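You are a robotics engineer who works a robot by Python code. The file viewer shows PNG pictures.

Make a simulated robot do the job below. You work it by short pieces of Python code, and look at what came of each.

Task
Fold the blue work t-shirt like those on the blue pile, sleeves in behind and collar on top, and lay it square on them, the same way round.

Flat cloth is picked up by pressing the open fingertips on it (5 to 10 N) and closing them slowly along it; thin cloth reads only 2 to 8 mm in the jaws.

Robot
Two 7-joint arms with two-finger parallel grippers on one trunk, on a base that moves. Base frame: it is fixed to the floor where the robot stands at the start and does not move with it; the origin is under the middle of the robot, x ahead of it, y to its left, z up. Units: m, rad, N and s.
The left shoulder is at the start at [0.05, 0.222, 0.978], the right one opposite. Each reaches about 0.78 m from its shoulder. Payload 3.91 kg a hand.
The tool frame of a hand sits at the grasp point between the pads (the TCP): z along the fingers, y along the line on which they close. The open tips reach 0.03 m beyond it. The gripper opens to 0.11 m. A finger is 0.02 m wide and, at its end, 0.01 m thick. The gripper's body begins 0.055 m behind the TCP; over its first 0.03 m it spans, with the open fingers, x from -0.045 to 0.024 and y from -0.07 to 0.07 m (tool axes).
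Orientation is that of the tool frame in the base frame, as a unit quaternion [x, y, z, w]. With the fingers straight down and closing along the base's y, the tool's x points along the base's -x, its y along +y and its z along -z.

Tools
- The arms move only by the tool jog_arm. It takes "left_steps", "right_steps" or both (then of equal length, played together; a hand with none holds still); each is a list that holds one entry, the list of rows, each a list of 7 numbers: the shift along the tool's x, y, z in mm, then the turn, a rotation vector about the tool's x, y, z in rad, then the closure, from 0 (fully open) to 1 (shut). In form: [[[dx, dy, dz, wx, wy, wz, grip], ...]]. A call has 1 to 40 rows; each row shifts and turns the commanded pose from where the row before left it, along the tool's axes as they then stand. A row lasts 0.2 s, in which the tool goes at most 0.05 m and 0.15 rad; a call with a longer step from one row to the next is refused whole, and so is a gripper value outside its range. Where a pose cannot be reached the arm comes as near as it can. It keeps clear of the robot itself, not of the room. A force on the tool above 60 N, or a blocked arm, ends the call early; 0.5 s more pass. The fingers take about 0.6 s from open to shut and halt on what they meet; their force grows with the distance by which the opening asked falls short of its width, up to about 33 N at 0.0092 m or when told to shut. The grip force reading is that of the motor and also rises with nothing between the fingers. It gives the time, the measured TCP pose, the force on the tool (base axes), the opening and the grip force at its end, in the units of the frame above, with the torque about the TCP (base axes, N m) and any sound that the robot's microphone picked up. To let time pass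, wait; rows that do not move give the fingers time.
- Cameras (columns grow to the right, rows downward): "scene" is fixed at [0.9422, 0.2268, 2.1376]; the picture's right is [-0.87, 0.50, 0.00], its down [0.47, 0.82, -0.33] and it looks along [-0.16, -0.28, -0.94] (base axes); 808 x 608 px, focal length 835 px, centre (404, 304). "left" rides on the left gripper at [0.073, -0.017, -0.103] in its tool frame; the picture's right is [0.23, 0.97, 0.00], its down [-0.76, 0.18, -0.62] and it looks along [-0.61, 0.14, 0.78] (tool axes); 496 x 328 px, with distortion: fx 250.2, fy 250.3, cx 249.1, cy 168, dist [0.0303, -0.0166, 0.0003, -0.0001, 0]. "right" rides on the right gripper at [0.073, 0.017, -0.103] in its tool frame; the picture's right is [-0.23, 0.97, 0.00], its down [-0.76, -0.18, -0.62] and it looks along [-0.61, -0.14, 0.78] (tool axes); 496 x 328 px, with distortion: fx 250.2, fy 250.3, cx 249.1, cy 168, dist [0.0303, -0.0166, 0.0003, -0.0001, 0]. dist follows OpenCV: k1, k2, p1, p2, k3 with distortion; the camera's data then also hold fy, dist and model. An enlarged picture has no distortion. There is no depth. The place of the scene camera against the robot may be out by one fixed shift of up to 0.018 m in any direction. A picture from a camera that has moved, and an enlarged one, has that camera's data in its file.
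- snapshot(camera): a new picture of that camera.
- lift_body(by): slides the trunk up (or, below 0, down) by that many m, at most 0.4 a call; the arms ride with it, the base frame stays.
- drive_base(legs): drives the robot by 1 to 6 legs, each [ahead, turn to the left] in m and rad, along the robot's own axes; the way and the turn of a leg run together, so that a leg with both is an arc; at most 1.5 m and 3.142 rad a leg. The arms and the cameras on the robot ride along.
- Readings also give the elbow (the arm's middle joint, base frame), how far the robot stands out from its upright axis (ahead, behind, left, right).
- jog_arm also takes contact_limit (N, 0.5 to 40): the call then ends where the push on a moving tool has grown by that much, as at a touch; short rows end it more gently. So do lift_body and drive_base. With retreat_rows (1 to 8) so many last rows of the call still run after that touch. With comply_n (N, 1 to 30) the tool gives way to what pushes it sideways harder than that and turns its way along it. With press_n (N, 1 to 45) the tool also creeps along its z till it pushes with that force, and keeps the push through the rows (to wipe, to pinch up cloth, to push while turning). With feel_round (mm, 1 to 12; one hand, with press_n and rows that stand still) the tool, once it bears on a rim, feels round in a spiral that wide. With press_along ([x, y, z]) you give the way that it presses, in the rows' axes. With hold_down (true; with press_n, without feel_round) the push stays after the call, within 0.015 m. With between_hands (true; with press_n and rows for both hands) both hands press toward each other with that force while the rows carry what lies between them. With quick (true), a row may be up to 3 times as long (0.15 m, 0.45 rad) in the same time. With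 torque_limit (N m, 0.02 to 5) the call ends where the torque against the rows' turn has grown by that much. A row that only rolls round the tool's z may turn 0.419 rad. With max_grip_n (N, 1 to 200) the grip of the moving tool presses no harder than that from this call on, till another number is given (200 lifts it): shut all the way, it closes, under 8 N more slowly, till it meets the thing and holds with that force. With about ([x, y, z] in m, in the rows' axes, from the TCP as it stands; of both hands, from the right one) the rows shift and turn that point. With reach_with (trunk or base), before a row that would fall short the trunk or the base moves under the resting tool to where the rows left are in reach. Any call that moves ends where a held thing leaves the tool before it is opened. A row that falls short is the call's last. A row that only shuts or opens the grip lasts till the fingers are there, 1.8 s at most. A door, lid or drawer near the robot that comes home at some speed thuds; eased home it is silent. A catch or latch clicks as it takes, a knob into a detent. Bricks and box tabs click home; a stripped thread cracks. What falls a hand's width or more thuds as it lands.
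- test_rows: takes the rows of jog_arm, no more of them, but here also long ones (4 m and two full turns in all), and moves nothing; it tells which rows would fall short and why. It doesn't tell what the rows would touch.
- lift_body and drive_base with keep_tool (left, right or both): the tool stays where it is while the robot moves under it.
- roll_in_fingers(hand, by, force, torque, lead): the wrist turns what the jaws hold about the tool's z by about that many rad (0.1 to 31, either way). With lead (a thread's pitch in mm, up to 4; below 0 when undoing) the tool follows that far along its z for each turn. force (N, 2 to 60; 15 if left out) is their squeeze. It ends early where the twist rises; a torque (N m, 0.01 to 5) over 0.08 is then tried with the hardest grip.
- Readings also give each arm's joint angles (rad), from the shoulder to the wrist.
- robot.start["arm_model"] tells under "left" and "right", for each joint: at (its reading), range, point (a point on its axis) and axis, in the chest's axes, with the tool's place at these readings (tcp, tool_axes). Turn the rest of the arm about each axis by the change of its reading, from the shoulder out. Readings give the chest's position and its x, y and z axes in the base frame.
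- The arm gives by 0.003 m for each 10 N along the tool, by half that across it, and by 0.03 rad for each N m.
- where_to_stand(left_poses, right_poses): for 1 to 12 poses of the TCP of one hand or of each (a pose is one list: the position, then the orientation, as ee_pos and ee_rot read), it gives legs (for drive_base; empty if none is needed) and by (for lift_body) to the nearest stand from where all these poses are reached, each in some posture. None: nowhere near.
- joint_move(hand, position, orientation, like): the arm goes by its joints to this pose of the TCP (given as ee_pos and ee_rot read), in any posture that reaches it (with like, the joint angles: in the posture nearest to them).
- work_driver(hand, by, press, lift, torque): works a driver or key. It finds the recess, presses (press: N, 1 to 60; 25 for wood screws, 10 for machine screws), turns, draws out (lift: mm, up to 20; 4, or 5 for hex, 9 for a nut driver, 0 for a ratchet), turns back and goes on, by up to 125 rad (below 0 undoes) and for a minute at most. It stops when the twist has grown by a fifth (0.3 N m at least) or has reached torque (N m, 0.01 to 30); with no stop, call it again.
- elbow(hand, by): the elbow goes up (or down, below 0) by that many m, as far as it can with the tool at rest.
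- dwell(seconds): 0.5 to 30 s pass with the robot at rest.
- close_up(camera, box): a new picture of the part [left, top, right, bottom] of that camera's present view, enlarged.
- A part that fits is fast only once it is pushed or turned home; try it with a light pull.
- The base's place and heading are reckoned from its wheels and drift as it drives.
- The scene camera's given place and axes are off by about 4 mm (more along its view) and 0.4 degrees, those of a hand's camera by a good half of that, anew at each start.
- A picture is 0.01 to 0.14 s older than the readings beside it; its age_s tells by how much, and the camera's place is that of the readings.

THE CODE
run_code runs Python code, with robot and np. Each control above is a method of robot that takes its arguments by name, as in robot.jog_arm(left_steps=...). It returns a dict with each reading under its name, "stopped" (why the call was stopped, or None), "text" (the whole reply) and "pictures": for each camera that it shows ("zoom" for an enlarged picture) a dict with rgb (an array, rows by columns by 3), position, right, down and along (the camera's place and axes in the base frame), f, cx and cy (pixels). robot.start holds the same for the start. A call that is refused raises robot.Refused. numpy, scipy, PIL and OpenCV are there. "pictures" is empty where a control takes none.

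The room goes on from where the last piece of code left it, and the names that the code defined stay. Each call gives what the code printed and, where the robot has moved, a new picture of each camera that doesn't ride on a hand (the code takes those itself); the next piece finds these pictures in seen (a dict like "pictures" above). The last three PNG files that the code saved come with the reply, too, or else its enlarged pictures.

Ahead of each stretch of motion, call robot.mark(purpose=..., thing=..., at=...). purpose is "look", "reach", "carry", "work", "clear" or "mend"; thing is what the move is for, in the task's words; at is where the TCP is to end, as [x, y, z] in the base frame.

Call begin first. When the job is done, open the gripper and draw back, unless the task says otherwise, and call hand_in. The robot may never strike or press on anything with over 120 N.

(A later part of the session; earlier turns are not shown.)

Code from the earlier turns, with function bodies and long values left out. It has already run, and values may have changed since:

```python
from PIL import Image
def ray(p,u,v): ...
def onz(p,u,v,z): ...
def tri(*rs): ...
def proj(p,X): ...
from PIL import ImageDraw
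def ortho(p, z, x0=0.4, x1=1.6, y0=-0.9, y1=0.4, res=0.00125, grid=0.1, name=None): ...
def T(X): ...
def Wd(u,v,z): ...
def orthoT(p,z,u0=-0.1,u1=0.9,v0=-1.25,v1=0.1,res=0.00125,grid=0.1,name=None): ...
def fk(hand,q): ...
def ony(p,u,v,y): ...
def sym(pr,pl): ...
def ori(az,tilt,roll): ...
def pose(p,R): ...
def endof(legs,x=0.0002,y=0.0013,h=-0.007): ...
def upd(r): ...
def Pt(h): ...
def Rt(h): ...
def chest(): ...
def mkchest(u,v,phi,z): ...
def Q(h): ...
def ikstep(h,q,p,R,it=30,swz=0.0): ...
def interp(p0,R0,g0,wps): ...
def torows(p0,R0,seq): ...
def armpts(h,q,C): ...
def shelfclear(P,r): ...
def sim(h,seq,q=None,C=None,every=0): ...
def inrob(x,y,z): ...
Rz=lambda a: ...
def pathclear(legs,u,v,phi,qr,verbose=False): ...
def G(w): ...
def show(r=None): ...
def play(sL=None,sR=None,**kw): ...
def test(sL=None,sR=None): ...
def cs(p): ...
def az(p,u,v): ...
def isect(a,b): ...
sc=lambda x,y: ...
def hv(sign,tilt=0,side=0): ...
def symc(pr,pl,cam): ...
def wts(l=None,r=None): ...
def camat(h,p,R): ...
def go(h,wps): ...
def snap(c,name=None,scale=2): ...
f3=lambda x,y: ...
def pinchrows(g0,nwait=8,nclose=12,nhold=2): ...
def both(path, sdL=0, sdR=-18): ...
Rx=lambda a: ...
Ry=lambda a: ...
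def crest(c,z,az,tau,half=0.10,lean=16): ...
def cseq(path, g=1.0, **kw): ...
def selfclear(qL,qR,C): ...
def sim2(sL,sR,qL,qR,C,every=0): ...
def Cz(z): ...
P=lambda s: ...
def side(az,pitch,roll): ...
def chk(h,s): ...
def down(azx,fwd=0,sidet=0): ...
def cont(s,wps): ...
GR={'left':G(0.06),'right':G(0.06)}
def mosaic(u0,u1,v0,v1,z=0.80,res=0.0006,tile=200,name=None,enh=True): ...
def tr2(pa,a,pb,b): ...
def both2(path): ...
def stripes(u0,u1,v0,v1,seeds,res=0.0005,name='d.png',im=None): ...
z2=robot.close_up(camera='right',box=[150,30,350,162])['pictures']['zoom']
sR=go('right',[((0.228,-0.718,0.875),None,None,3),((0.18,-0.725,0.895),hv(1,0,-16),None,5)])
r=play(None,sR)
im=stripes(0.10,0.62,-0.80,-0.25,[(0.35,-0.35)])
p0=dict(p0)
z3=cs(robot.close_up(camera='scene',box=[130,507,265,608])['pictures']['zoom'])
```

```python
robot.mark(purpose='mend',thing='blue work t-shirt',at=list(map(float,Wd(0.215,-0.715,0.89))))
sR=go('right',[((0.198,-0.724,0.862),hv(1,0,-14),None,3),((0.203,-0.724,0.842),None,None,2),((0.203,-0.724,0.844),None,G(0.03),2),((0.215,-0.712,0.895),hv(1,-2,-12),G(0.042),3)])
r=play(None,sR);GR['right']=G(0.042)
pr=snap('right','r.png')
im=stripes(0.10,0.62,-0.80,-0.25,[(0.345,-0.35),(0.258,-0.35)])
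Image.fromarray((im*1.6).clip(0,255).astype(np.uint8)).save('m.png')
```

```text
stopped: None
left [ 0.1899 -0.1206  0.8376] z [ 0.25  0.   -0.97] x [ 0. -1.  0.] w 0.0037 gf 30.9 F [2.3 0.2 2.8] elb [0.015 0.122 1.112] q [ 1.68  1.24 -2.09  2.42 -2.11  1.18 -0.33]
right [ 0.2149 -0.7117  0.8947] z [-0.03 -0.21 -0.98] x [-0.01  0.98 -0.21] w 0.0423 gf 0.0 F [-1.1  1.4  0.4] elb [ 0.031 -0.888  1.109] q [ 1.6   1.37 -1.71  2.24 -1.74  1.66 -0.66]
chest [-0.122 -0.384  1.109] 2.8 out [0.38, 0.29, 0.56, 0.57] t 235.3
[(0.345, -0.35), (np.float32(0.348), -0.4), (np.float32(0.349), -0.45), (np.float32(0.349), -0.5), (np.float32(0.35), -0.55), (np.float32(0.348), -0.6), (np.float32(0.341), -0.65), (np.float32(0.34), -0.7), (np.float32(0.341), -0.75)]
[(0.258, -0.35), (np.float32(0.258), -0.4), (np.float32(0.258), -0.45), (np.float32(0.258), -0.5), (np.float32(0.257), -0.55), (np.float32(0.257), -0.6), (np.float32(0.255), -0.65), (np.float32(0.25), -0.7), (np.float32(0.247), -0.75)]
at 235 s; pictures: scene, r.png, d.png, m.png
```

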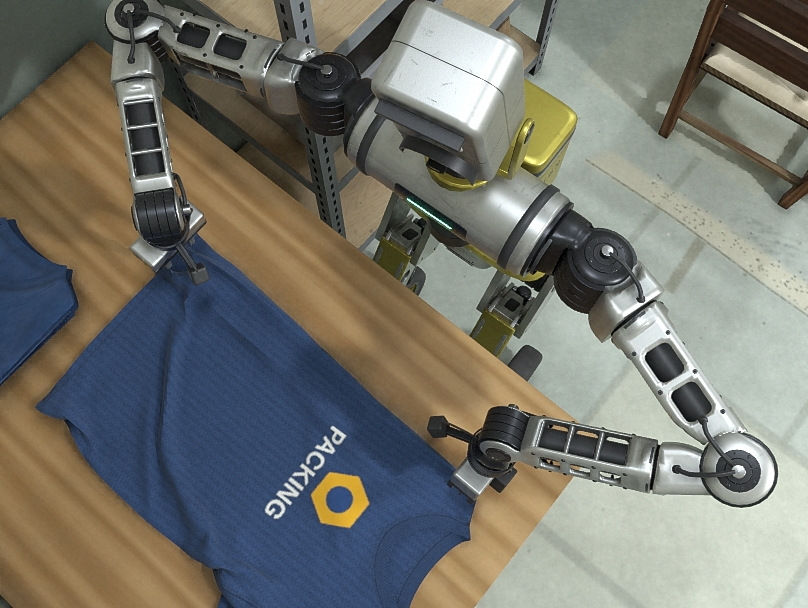

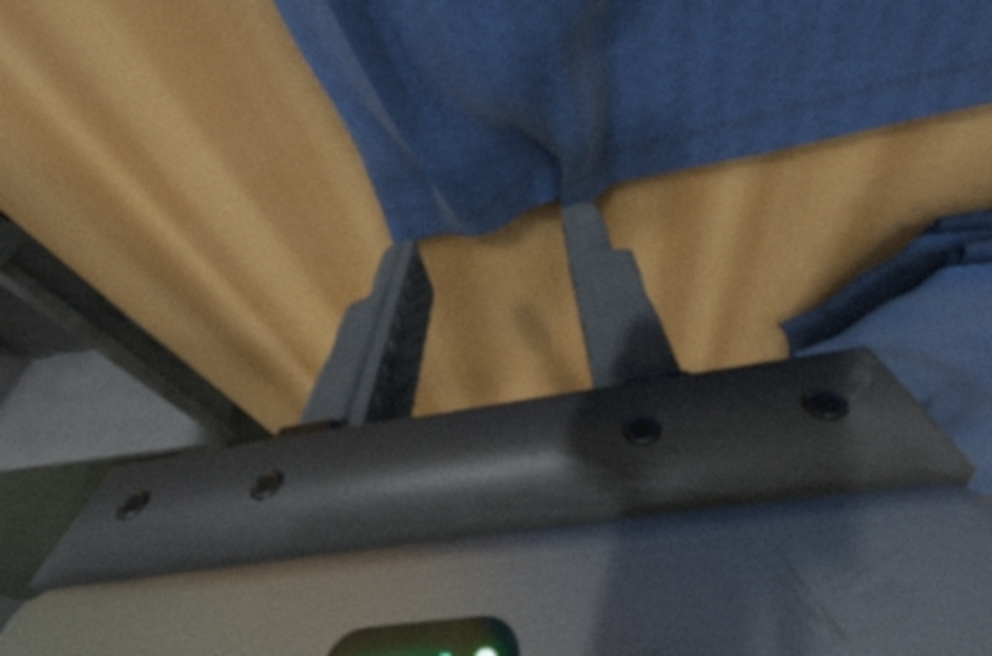

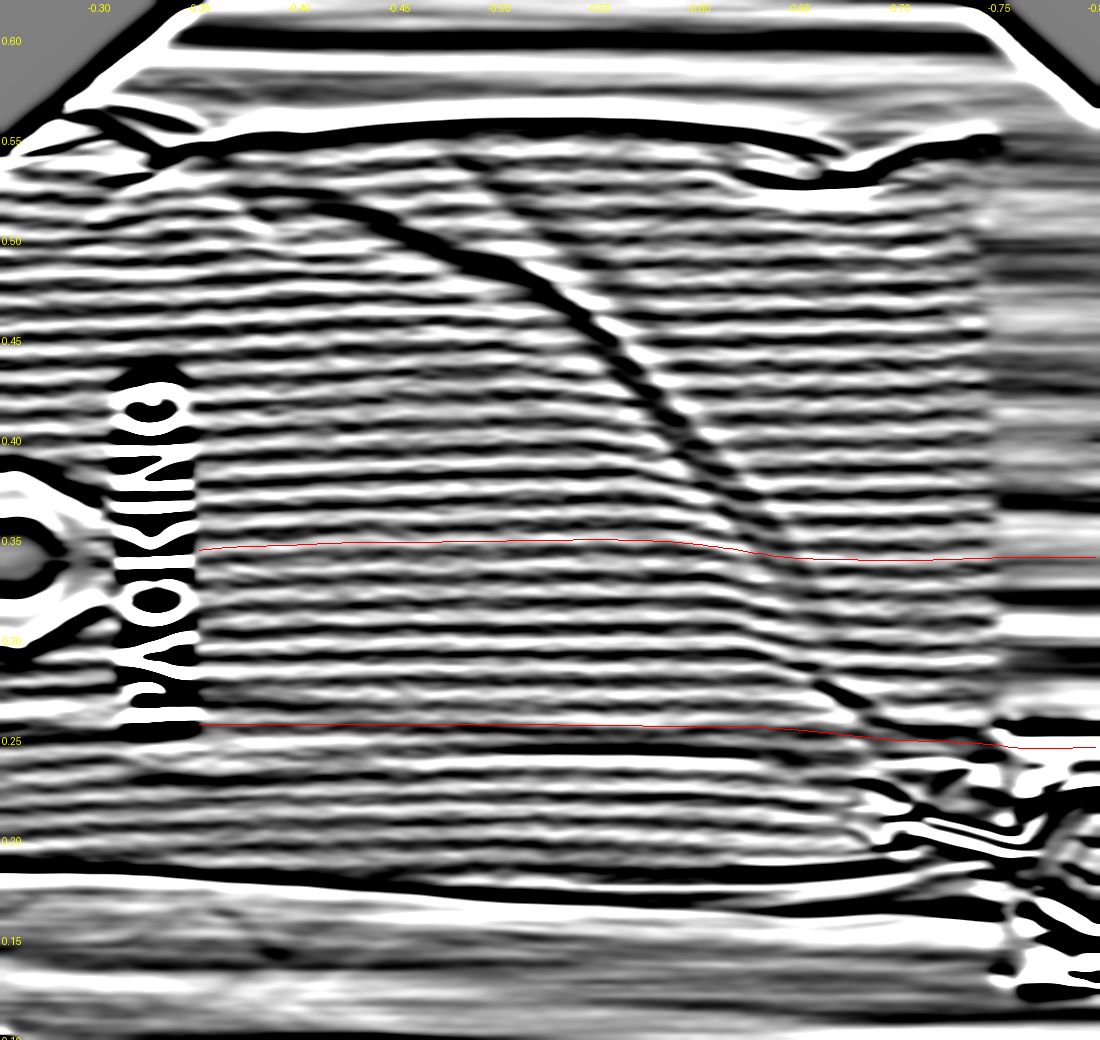

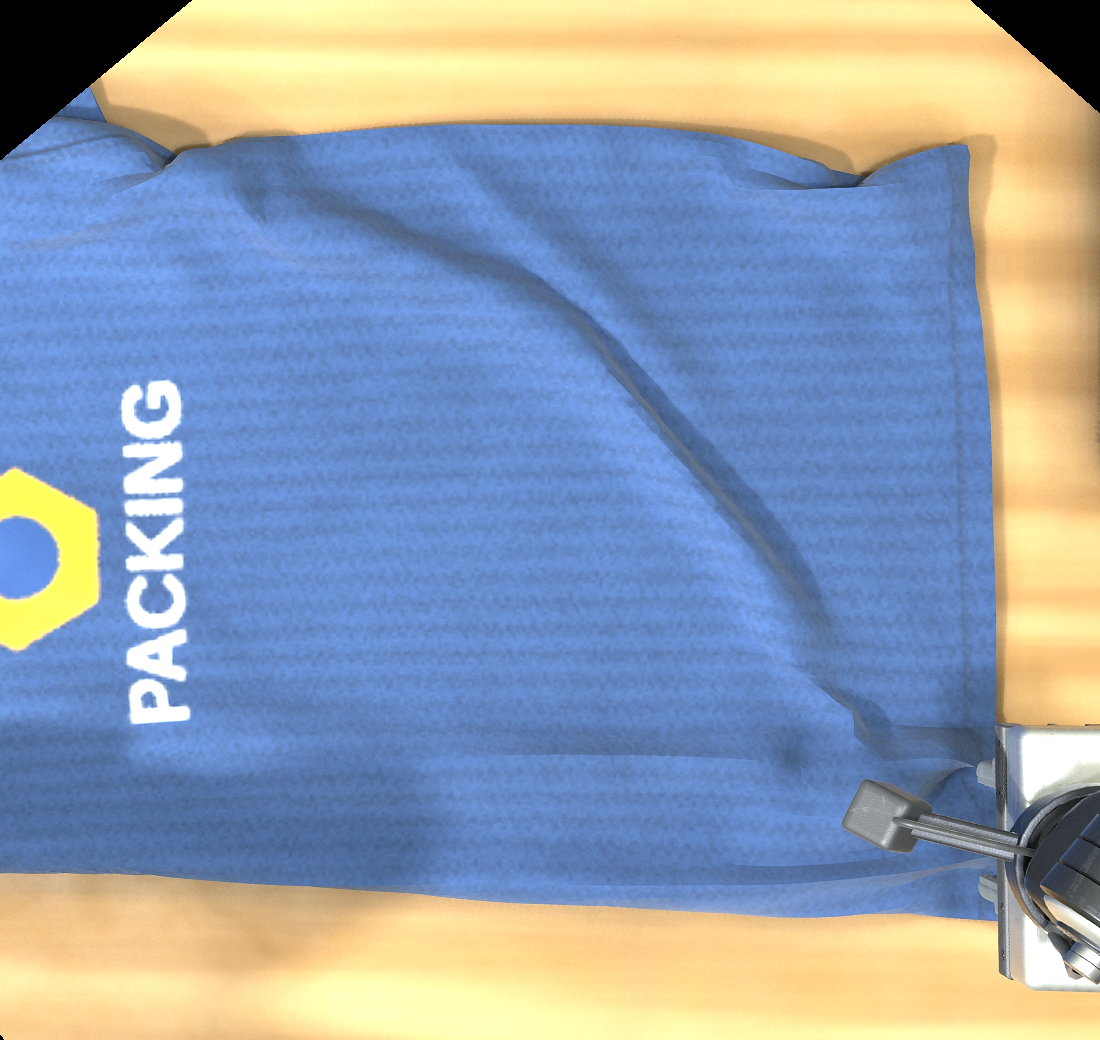

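```python
z2=robot.close_up(camera='right',box=[120,0,360,159])['pictures']['zoom'];Image.fromarray((z2['rgb']*1.8).clip(0,255).astype(np.uint8)).resize((1240,820),Image.LANCZOS).save('z2.png')
pp=dict(z2);g=z2['rgb'].astype(np.float32);pp['rgb']=((g-20)*2.6).clip(0,255).astype(np.uint8)
orthoT(pp,0.807,0.13,0.34,-0.79,-0.62,0.00022,0.02,'o.png');
im=mosaic(0.13,0.34,-0.79,-0.42,res=0.0003,tile=134,name='m.png',enh=True)
```

```text
at 235 s; pictures: z2.png, o.png, m.png
```

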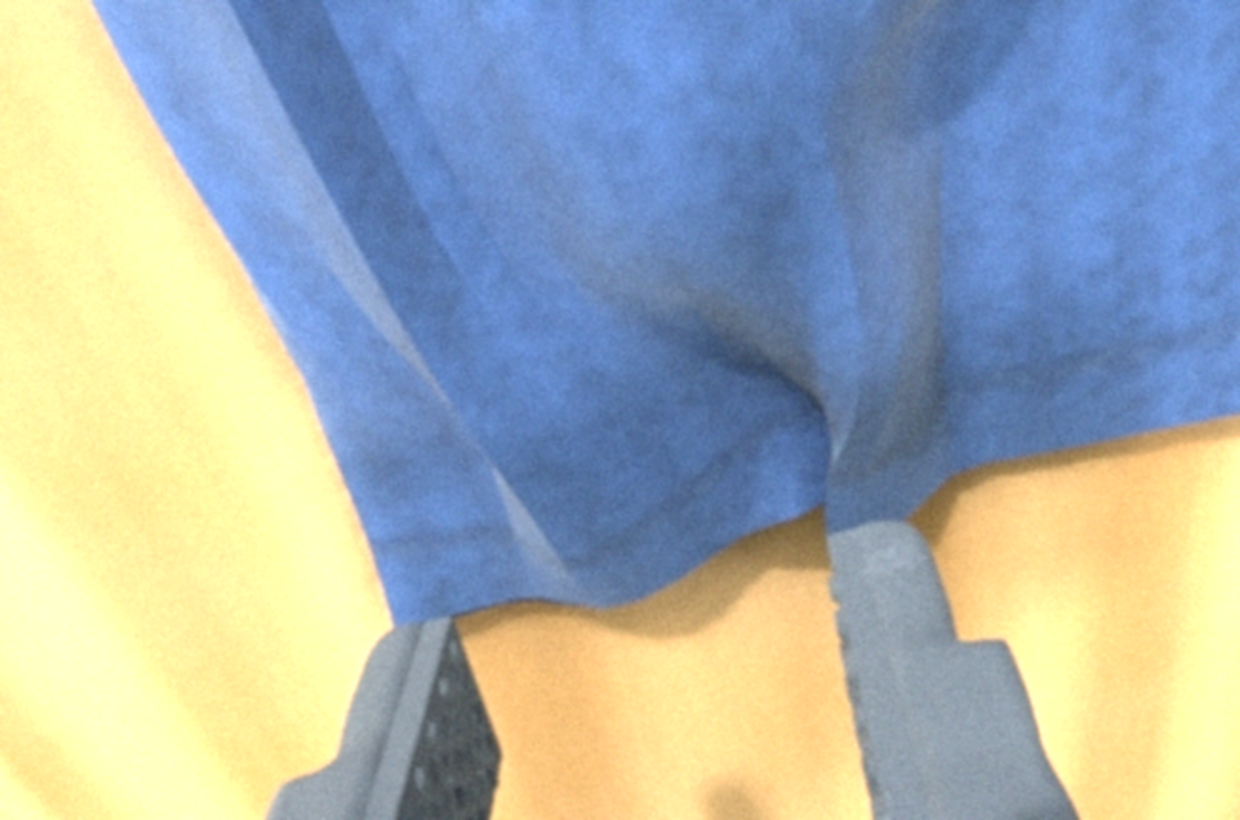

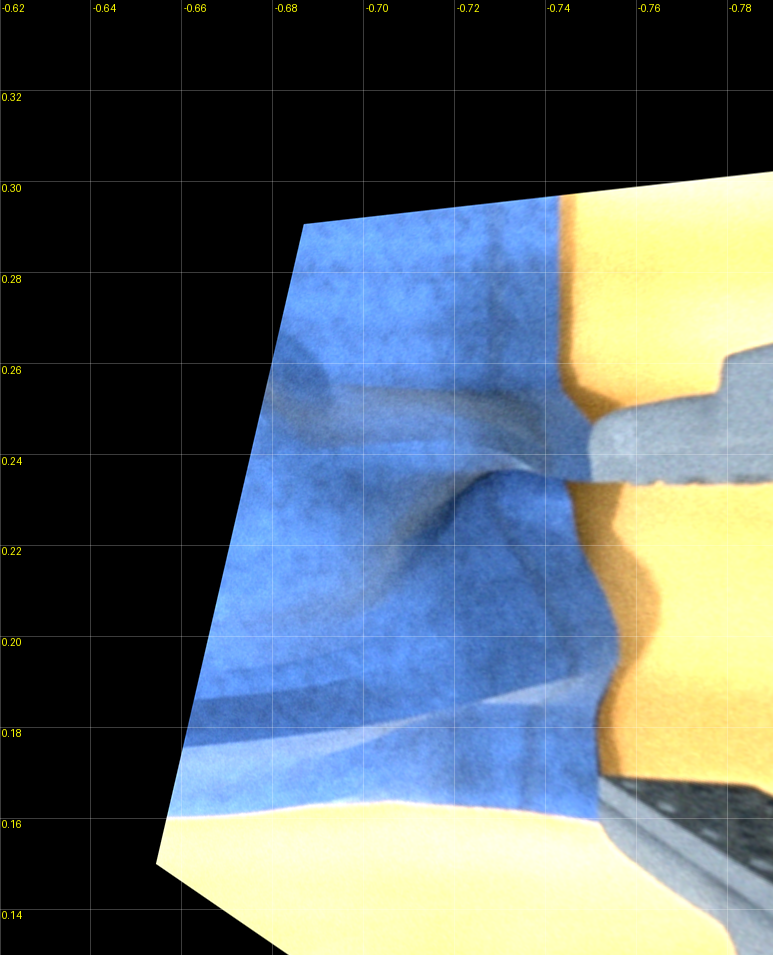

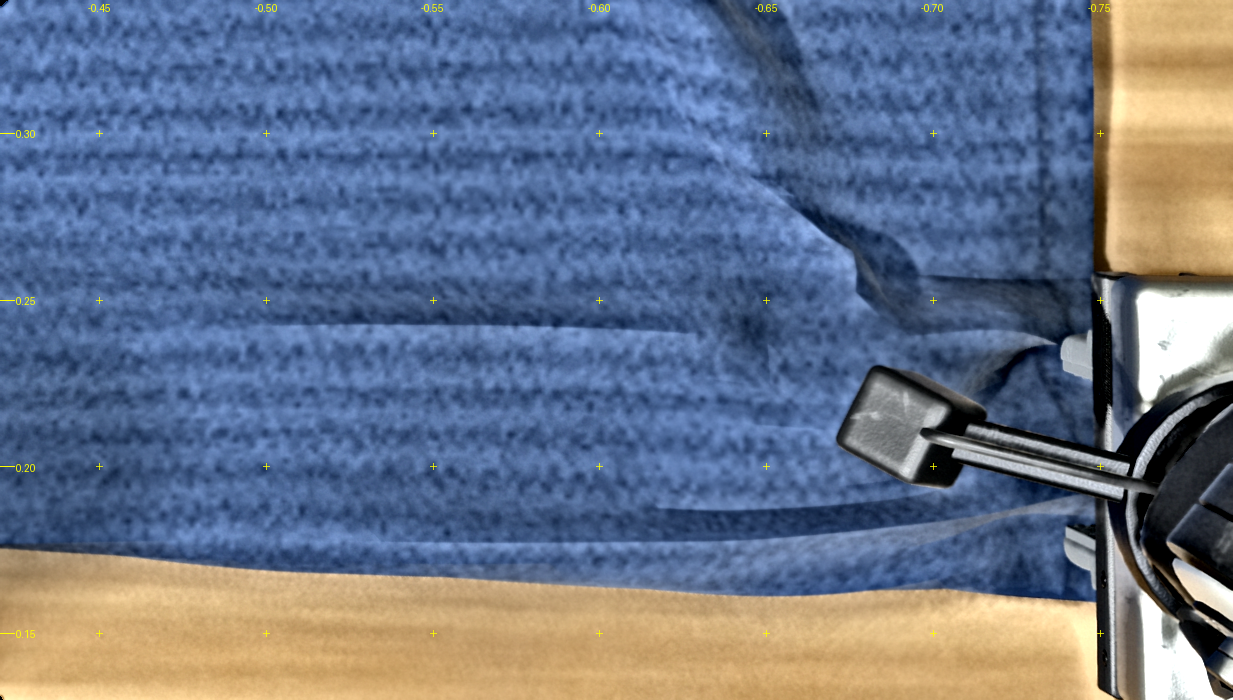

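```python
robot.mark(purpose='reach',thing='blue work t-shirt',at=list(map(float,Wd(0.224,-0.716,0.834))))
sR=go('right',[((0.225,-0.716,0.86),hv(1,-2,-12),G(0.056),2),((0.225,-0.716,0.838),None,None,2)])
r=play(None,sR);GR['right']=G(0.056)
r=upd(robot.jog_arm(right_steps=pinchrows(GR['right'],6,6,1),press_n=8,max_grip_n=200));show(r);GR['right']=1
pr=snap('right','r.png')
z2=robot.close_up(camera='right',box=[150,30,350,162])['pictures']['zoom'];Image.fromarray((z2['rgb']*1.8).clip(0,255).astype(np.uint8)).resize((1240,820),Image.LANCZOS).save('z2.png')
```

```text
stopped: None
left [ 0.19   -0.1206  0.8378] z [ 0.25  0.   -0.97] x [ 0. -1.  0.] w 0.0037 gf 30.5 F [2.2 0.2 2.6] elb [0.015 0.122 1.112] q [ 1.69  1.24 -2.09  2.42 -2.11  1.18 -0.33]
right [ 0.2247 -0.7164  0.8377] z [-0.03 -0.2  -0.98] x [-0.01  0.98 -0.2 ] w 0.0558 gf 0.1 F [-1.2  1.8  2. ] elb [ 0.042 -0.883  1.096] q [ 1.47  1.33 -1.78  2.15 -1.86  1.52 -0.66]
chest [-0.122 -0.384  1.109] 2.8 out [0.39, 0.29, 0.56, 0.57] t 236.6
stopped: None
left [ 0.1899 -0.1204  0.8378] z [ 0.25  0.   -0.97] x [ 0. -1.  0.] w 0.0037 gf 30.1 F [2.4 0.3 2.6] elb [0.015 0.122 1.112] q [ 1.69  1.24 -2.09  2.42 -2.11  1.18 -0.33]
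right [ 0.2248 -0.7171  0.8343] z [-0.04 -0.21 -0.98] x [-0.01  0.98 -0.21] w 0.0065 gf 20.9 F [-1.9  2.   8.2] elb [ 0.042 -0.882  1.095] q [ 1.45  1.33 -1.78  2.14 -1.87  1.51 -0.66]
chest [-0.122 -0.384  1.109] 2.8 out [0.39, 0.29, 0.56, 0.57] t 239.9
at 240 s; pictures: scene, r.png, z2.png
```

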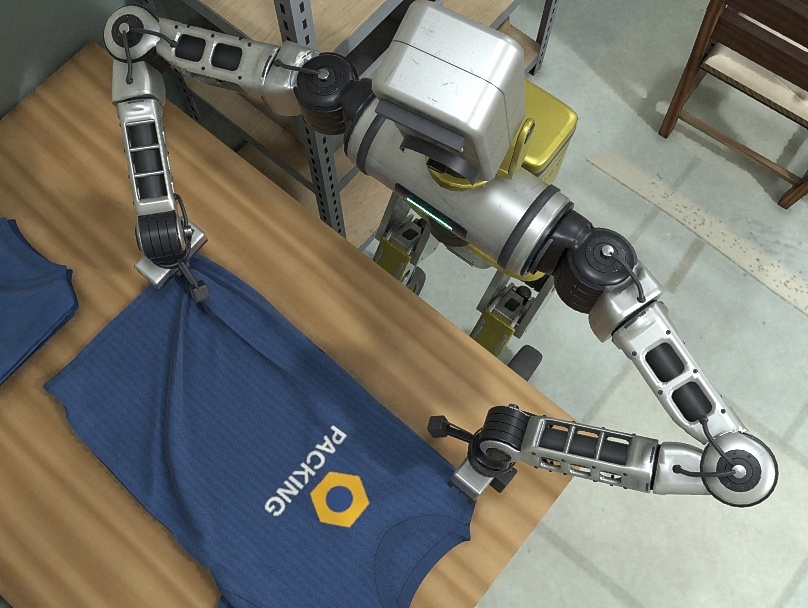

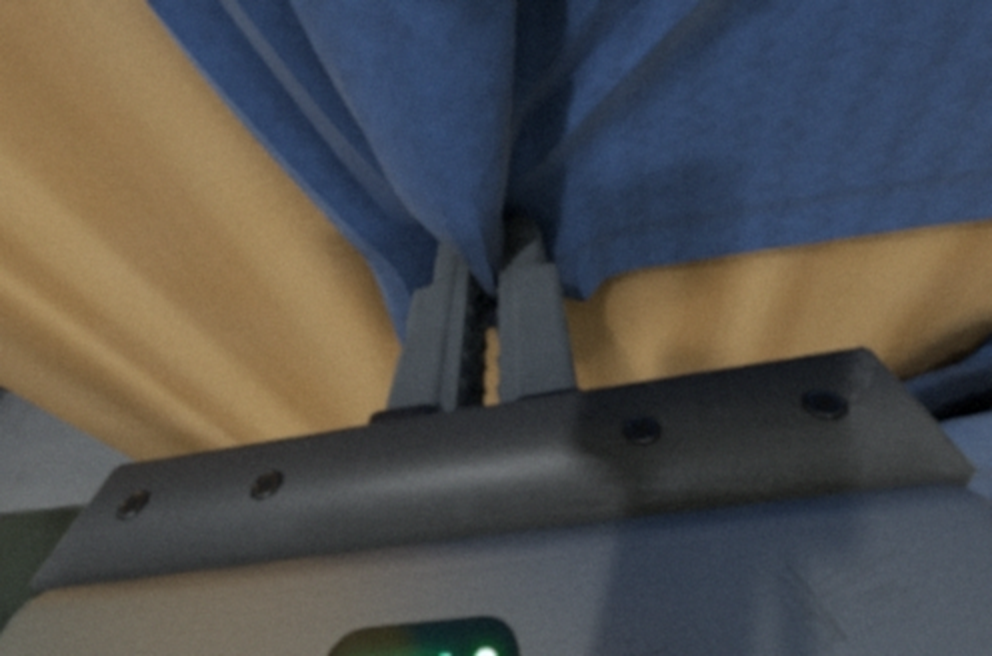

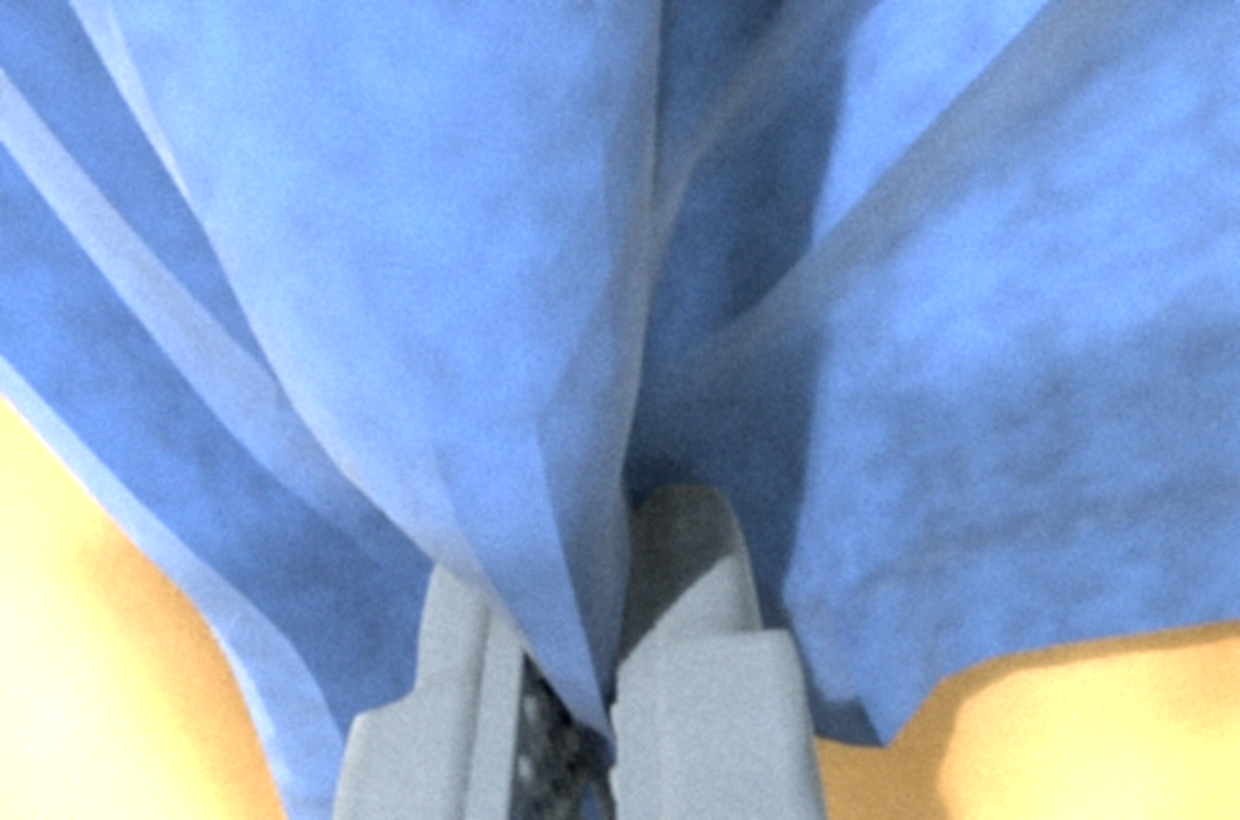

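```python
vl,vr=-0.12,-0.718
robot.mark(purpose='work',thing='blue work t-shirt',at=list(map(float,Wd(0.45,vr,1.16))))
sL=go('left',[((0.215,vl,0.895),hv(-1,15),None,2),((0.30,vl,1.0),hv(-1,22),None,4),((0.44,vl,1.145),hv(-1,45),None,5)])
sR=go('right',[((0.235,vr,0.893),hv(1,4,-12),None,2),((0.31,vr,1.005),hv(1,20,-9),None,4),((0.45,vr,1.16),hv(1,45,-4),None,5)])
print(chk('left',sL),chk('right',sR));sim2(sL,sR,Q('left'),Q('right'),chest(),0)
r=play(sL,sR,max_grip_n=30)
pr=snap('right','r.png');pl=snap('left','l.png')
z=cs(robot.close_up(camera='scene',box=[0,300,300,526])['pictures']['zoom']);Image.fromarray((z['rgb']*1.4).clip(0,255).astype(np.uint8)).save('z.png')
```

```text
(np.float64(40.3), np.float64(0.08), 11) (np.float64(41.8), np.float64(0.089), 11)
L [0.    0.    0.431 0.2  ] R [0.    0.    0.037 0.2  ] arm-arm, arm-body [0.334 0.128]
stopped: None
left [ 0.4399 -0.12    1.1455] z [ 0.71  0.   -0.71] x [-0. -1. -0.] w 0.0037 gf 29.8 F [ 0.2 -0.7 -1.2] elb [0.09  0.06  1.211] q [ 2.1   0.85 -1.72  1.65 -1.75  1.22 -0.77]
right [ 0.4507 -0.7182  1.1568] z [ 0.7  -0.07 -0.71] x [ 0.05  1.   -0.05] w 0.0061 gf 19.6 F [-1.4 -1.6  2. ] elb [ 0.102 -0.847  1.162] q [ 1.9   1.07 -1.4   1.62 -1.88  1.42 -0.97]
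chest [-0.122 -0.384  1.107] 2.8 out [0.6, 0.29, 0.5, 0.54] t 242.6
at 244 s; pictures: scene, r.png, l.png, z.png
```

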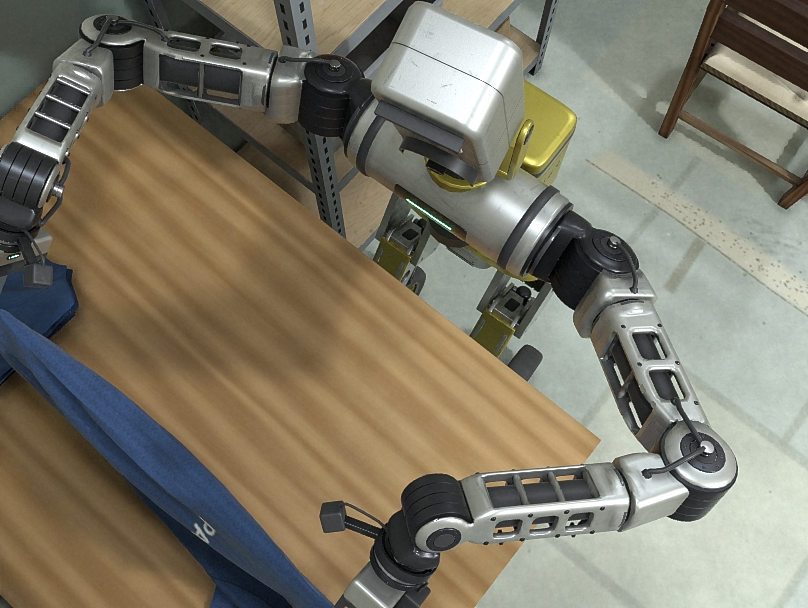

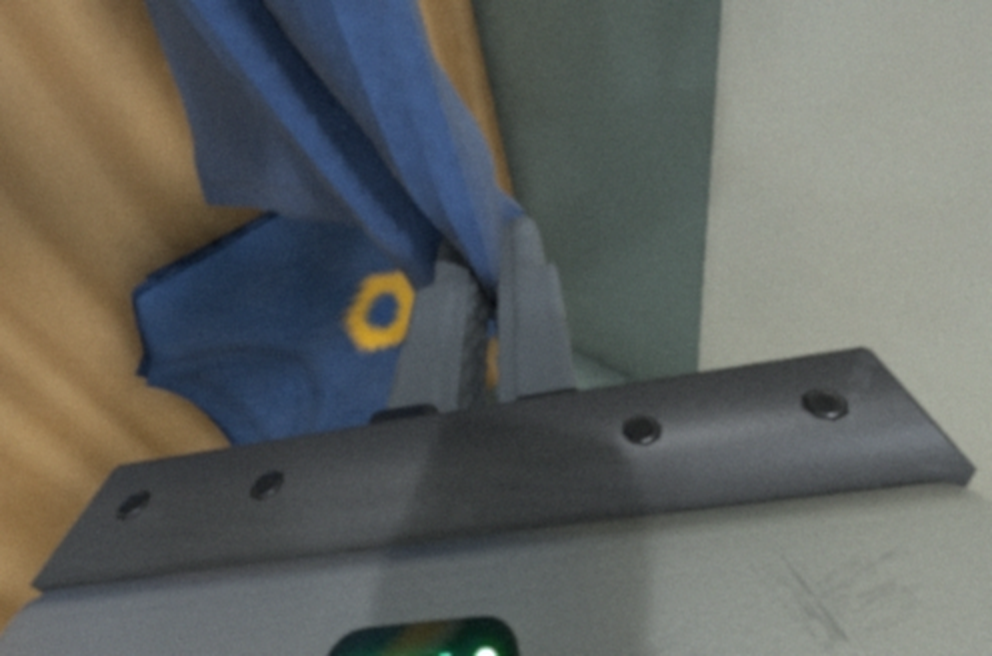

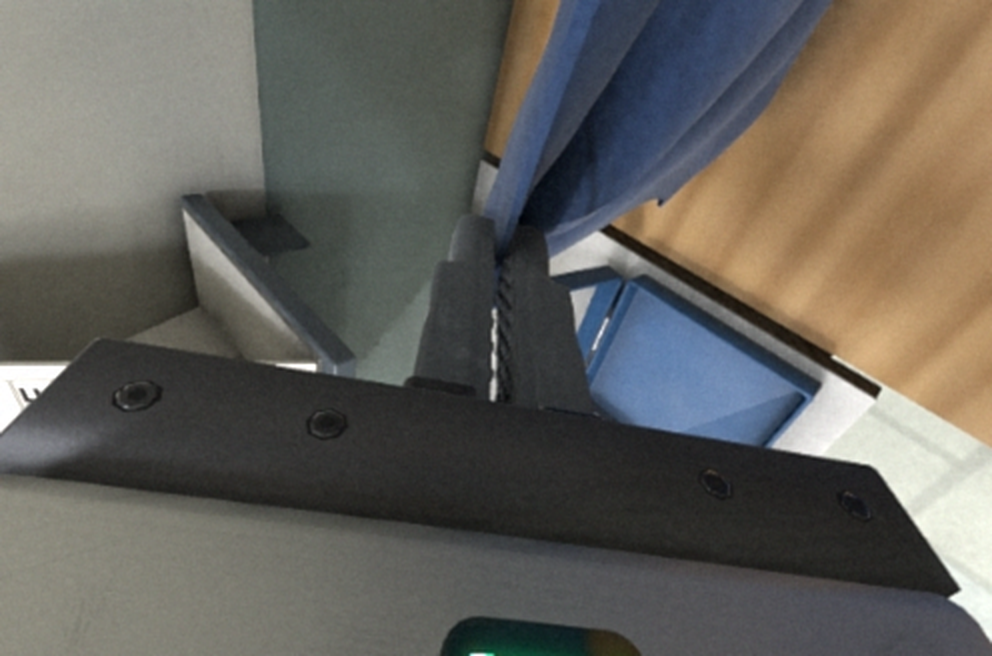

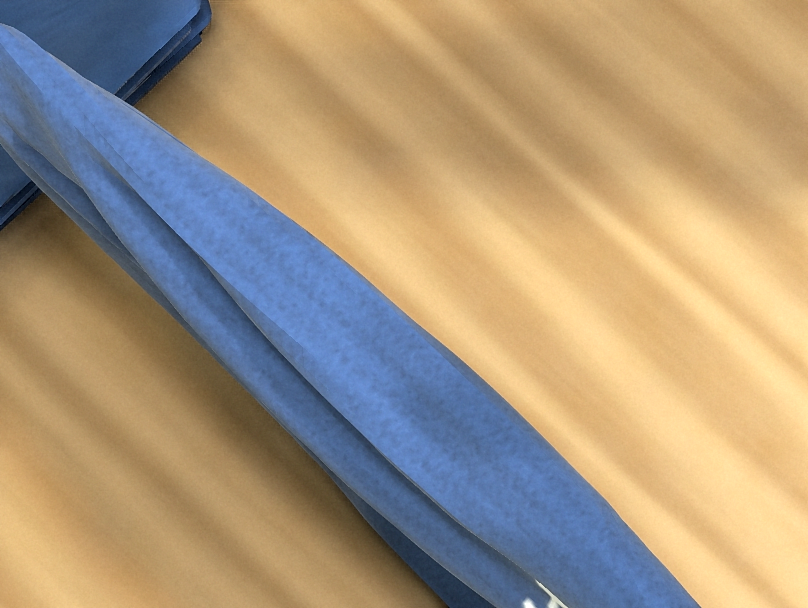

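```python
z2=robot.close_up(camera='right',box=[60,0,300,159])['pictures']['zoom'];Image.fromarray((z2['rgb']*1.8).clip(0,255).astype(np.uint8)).resize((1240,820),Image.LANCZOS).save('z2.png')
tip=Pt('right')+0.025*Rt('right')[:,2];print(tip.round(3))
for zz in (0.80,0.85,0.9,0.95,1.0,1.03,1.06,1.09):
    X=onz(pr,104,101.5,zz)
    print(zz,T(X).round(3),'dist from tip %.3f'%np.linalg.norm(T(X)-tip))
z3=cs(robot.close_up(camera='scene',box=[0,295,135,396])['pictures']['zoom']);Image.fromarray((z3['rgb']*1.8).clip(0,255).astype(np.uint8)).save('z3.png')
```

```text
[ 0.468 -0.72   1.139]
0.8 [ 0.465 -0.774  0.8  ] dist from tip 0.343
0.85 [ 0.457 -0.758  0.85 ] dist from tip 0.292
0.9 [ 0.449 -0.743  0.9  ] dist from tip 0.241
0.95 [ 0.441 -0.727  0.95 ] dist from tip 0.191
1.0 [ 0.433 -0.712  1.   ] dist from tip 0.144
1.03 [ 0.428 -0.703  1.03 ] dist from tip 0.118
1.06 [ 0.423 -0.693  1.06 ] dist from tip 0.095
1.09 [ 0.418 -0.684  1.09 ] dist from tip 0.079
at 244 s; pictures: z2.png, z3.png
```

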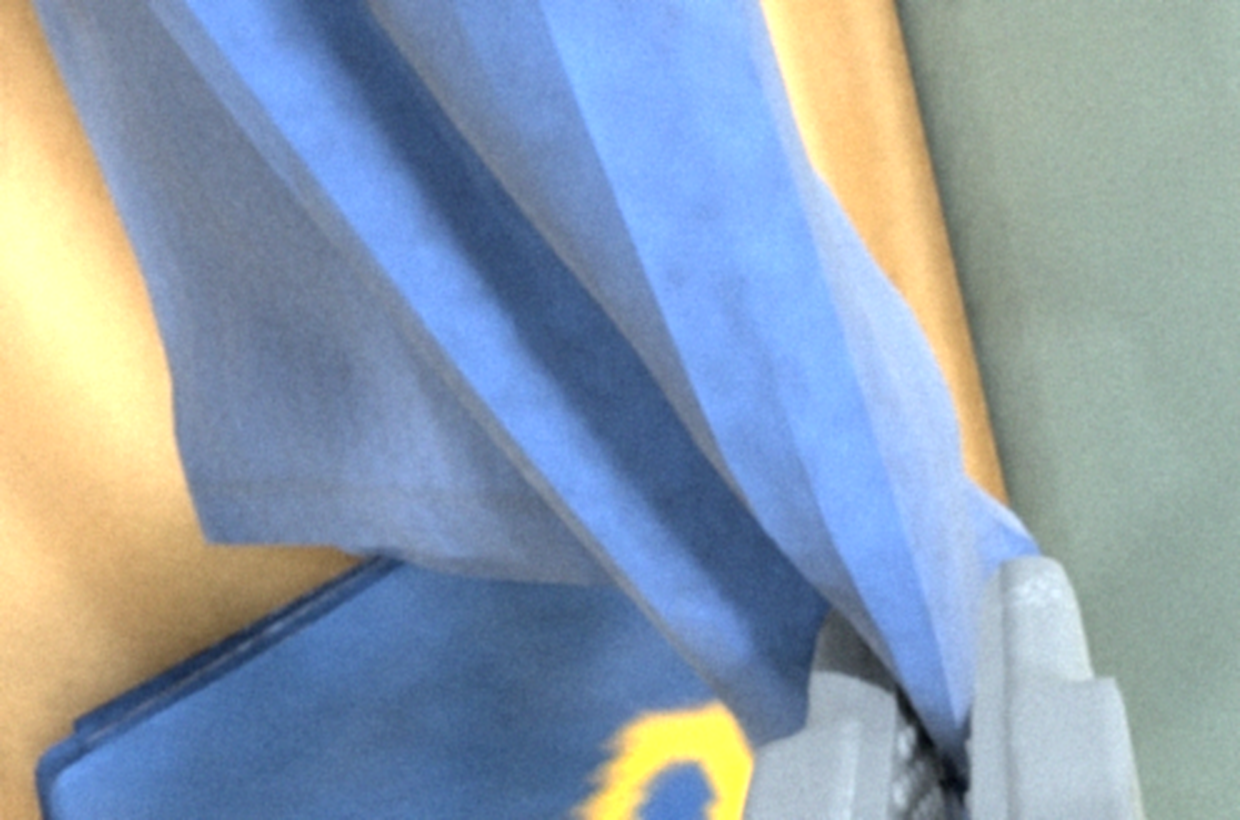

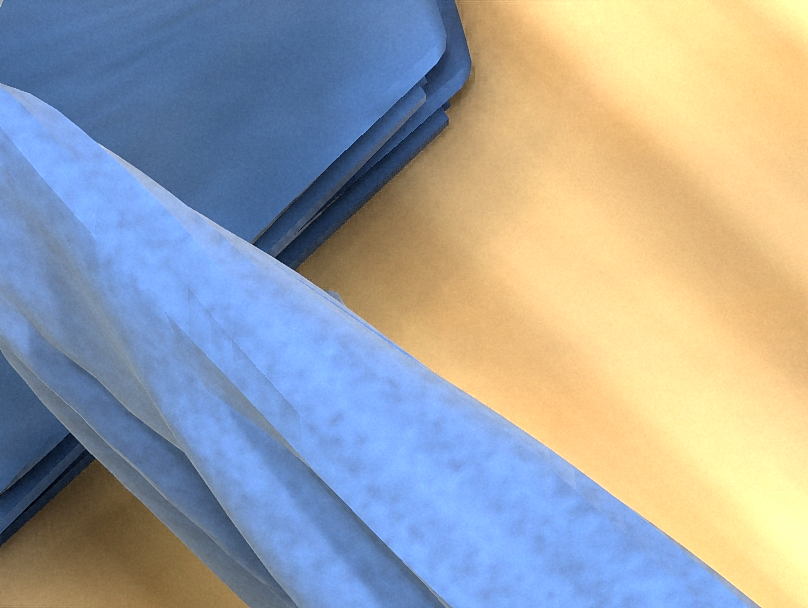

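```python
I=Image.fromarray((pr['rgb']*1.6).clip(0,255).astype(np.uint8)).resize((1488,984),Image.LANCZOS);d=ImageDraw.Draw(I)
for u,col in ((0.44,(255,0,0)),(0.455,(255,255,0)),(0.47,(0,255,0))):
    for zz in (1.12,1.09,1.06,1.03):
        a=proj(pr,np.array([Wd(u,-0.745,zz),Wd(u,-0.70,zz),Wd(u,-0.66,zz)]))*3
        d.line([tuple(x) for x in a],fill=col,width=1);d.text(tuple(a[0]),'%.2f'%zz,fill=col)
I.save('r.png')
```

```text
at 244 s; pictures: r.png
```

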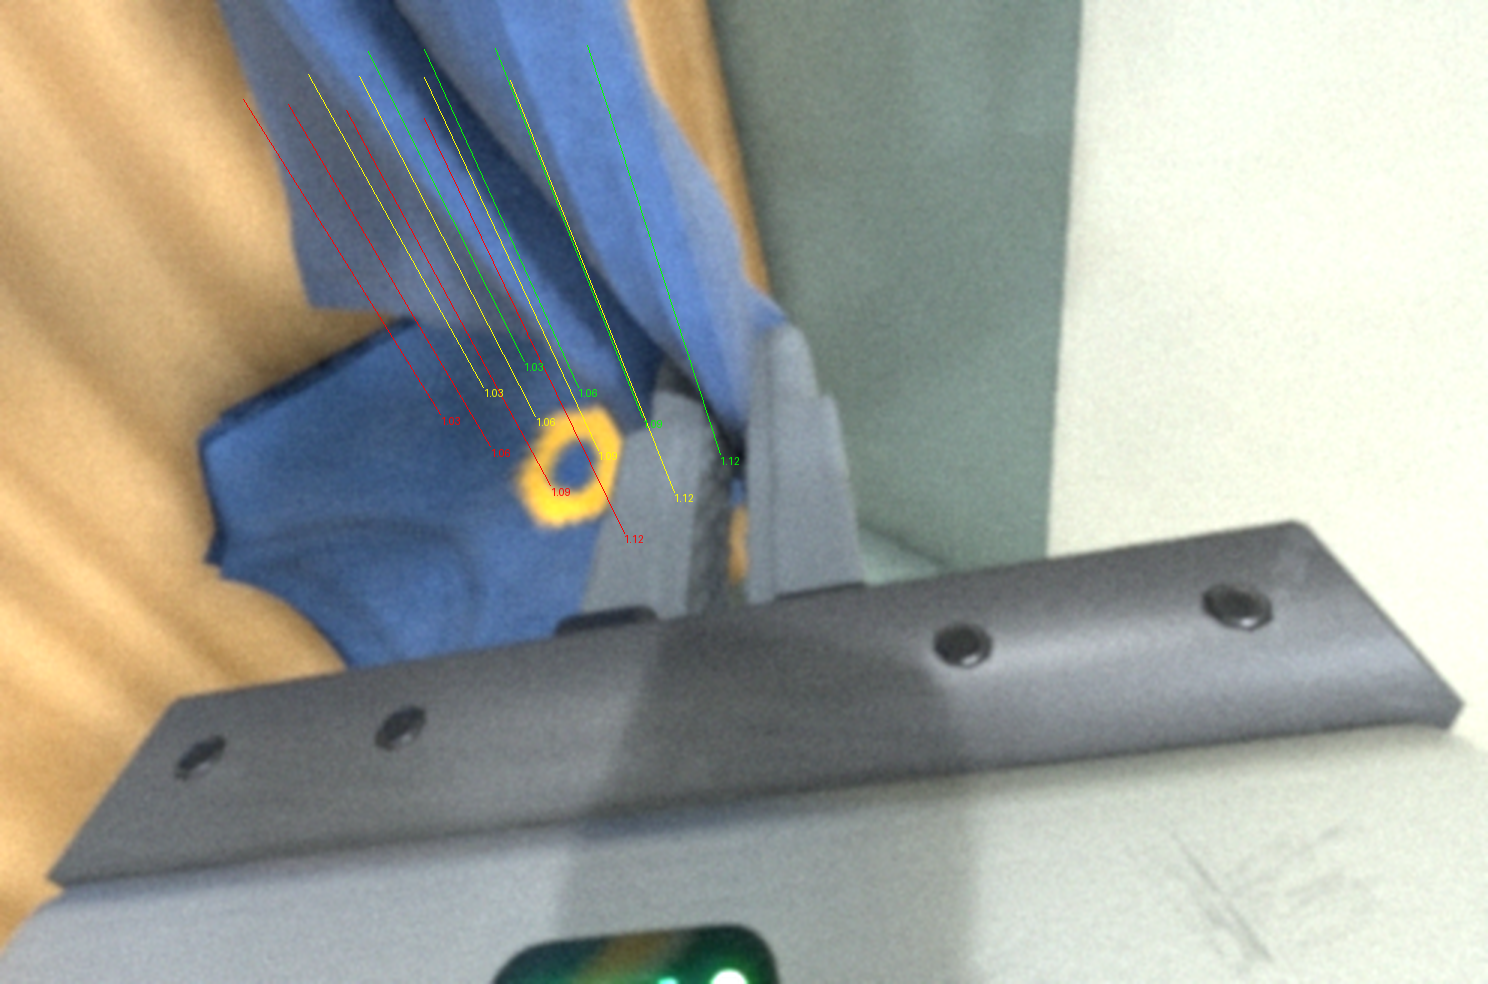

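```python
robot.mark(purpose='work',thing='blue work t-shirt',at=list(map(float,Wd(0.57,vr,1.20))))
sL=go('left',[((0.50,vl,1.19),hv(-1,55),None,3),((0.565,vl,1.20),hv(-1,66),None,3)])
sR=go('right',[((0.505,vr,1.195),hv(1,55,0),None,3),((0.565,vr,1.195),hv(1,66,0),None,3)])
print(chk('left',sL),chk('right',sR));sim2(sL,sR,Q('left'),Q('right'),chest(),0)
r=play(sL,sR)
pr=snap('right','r.png');pl=snap('left','l.png')
z=cs(robot.close_up(camera='scene',box=[0,382,300,608])['pictures']['zoom']);Image.fromarray((z['rgb']*1.4).clip(0,255).astype(np.uint8)).save('z.png')
```

```text
(np.float64(24.9), np.float64(0.064), 6) (np.float64(22.1), np.float64(0.065), 6)
L [0.    0.    0.431 0.242] R [0.    0.    0.061 0.242] arm-arm, arm-body [0.334 0.191]
stopped: None
left [ 0.5648 -0.1199  1.1998] z [ 0.92 -0.   -0.4 ] x [-0. -1.  0.] w 0.0037 gf 30.2 F [-1.1  0.7 -0.4] elb [0.142 0.009 1.208] q [ 1.99  0.62 -1.71  1.21 -1.98  0.83 -0.82]
right [ 0.5649 -0.7184  1.1948] z [ 0.92 -0.   -0.4 ] x [ 0.  1. -0.] w 0.006 gf 19.4 F [ 0.7 -0.8  0.8] elb [ 0.145 -0.814  1.155] q [ 1.79  0.9  -1.35  1.28 -2.07  0.94 -1.05]
chest [-0.122 -0.384  1.107] 2.8 out [0.73, 0.29, 0.44, 0.51] t 246.2
at 247 s; pictures: scene, r.png, l.png, z.png
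```

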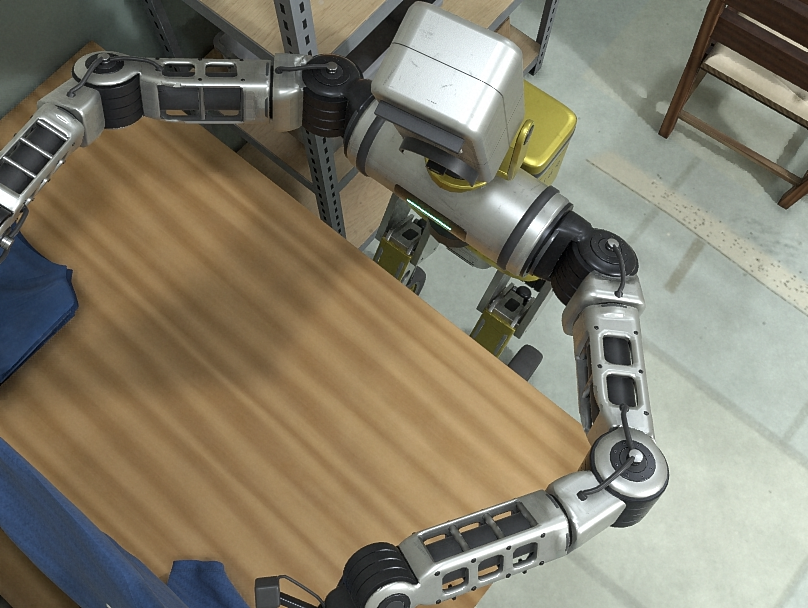

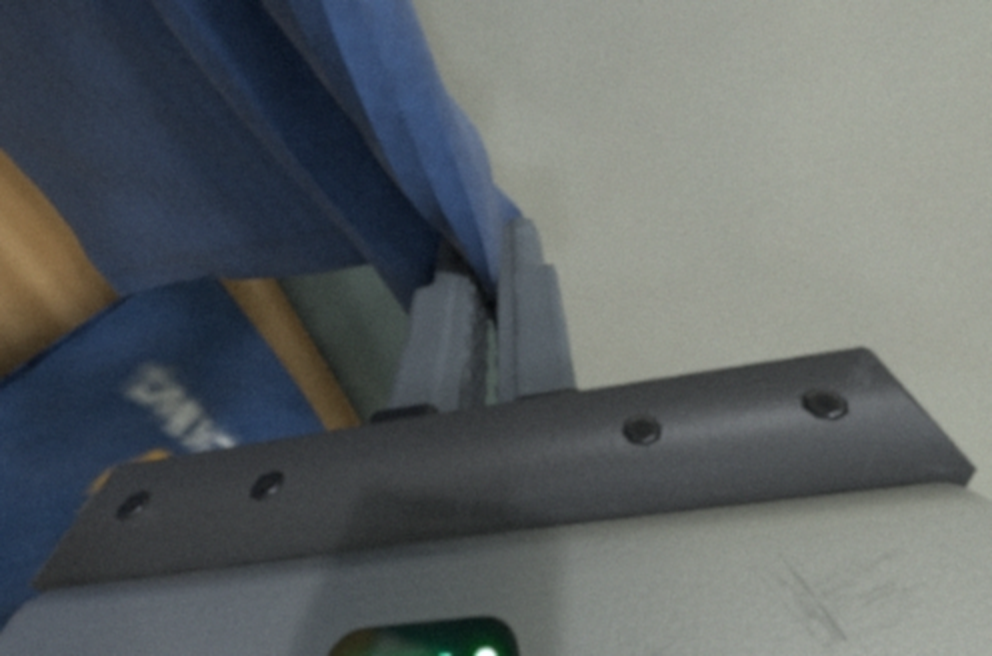

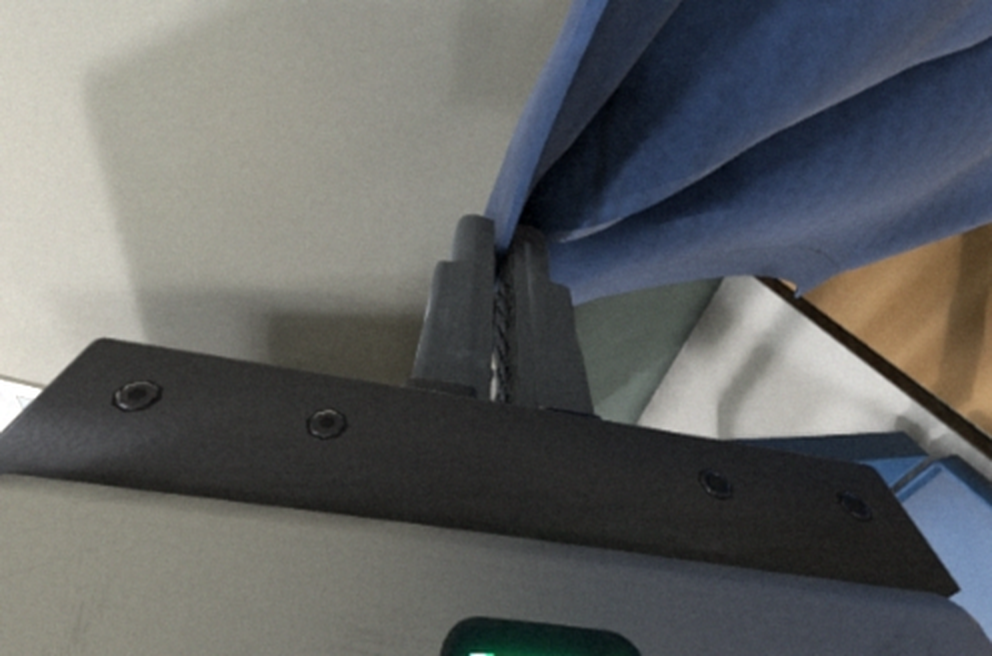

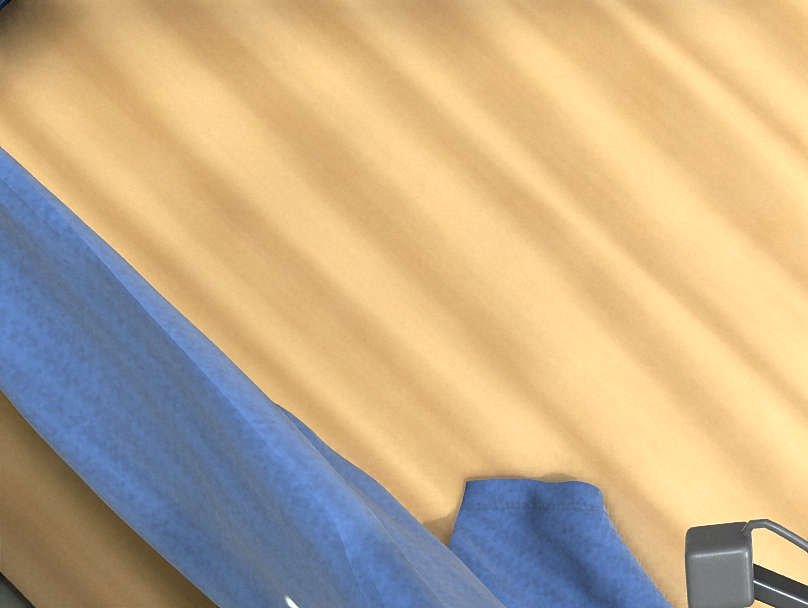

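```python
z2=robot.close_up(camera='right',box=[30,0,300,179])['pictures']['zoom'];Image.fromarray(((z2['rgb'].astype(float)-8)*2.6).clip(0,255).astype(np.uint8)).resize((1488,984),Image.LANCZOS).save('z2.png')
I=Image.fromarray((pr['rgb']*2.0).clip(0,255).astype(np.uint8)).resize((1488,984),Image.LANCZOS);d=ImageDraw.Draw(I)
print((Pt('right')+0.03*Rt('right')[:,2]).round(3))
for u,col in ((0.57,(255,0,0)),(0.59,(255,255,0))):
    for zz in (1.16,1.13,1.10,1.07):
        a=proj(pr,np.array([Wd(u,-0.745,zz),Wd(u,-0.70,zz),Wd(u,-0.63,zz)]))*3
        d.line([tuple(x) for x in a],fill=col,width=1);d.text(tuple(a[0]),'%.2f'%zz,fill=col)
I.save('r.png')
```

```text
[ 0.592 -0.718  1.183]
at 248 s; pictures: z2.png, r.png
```

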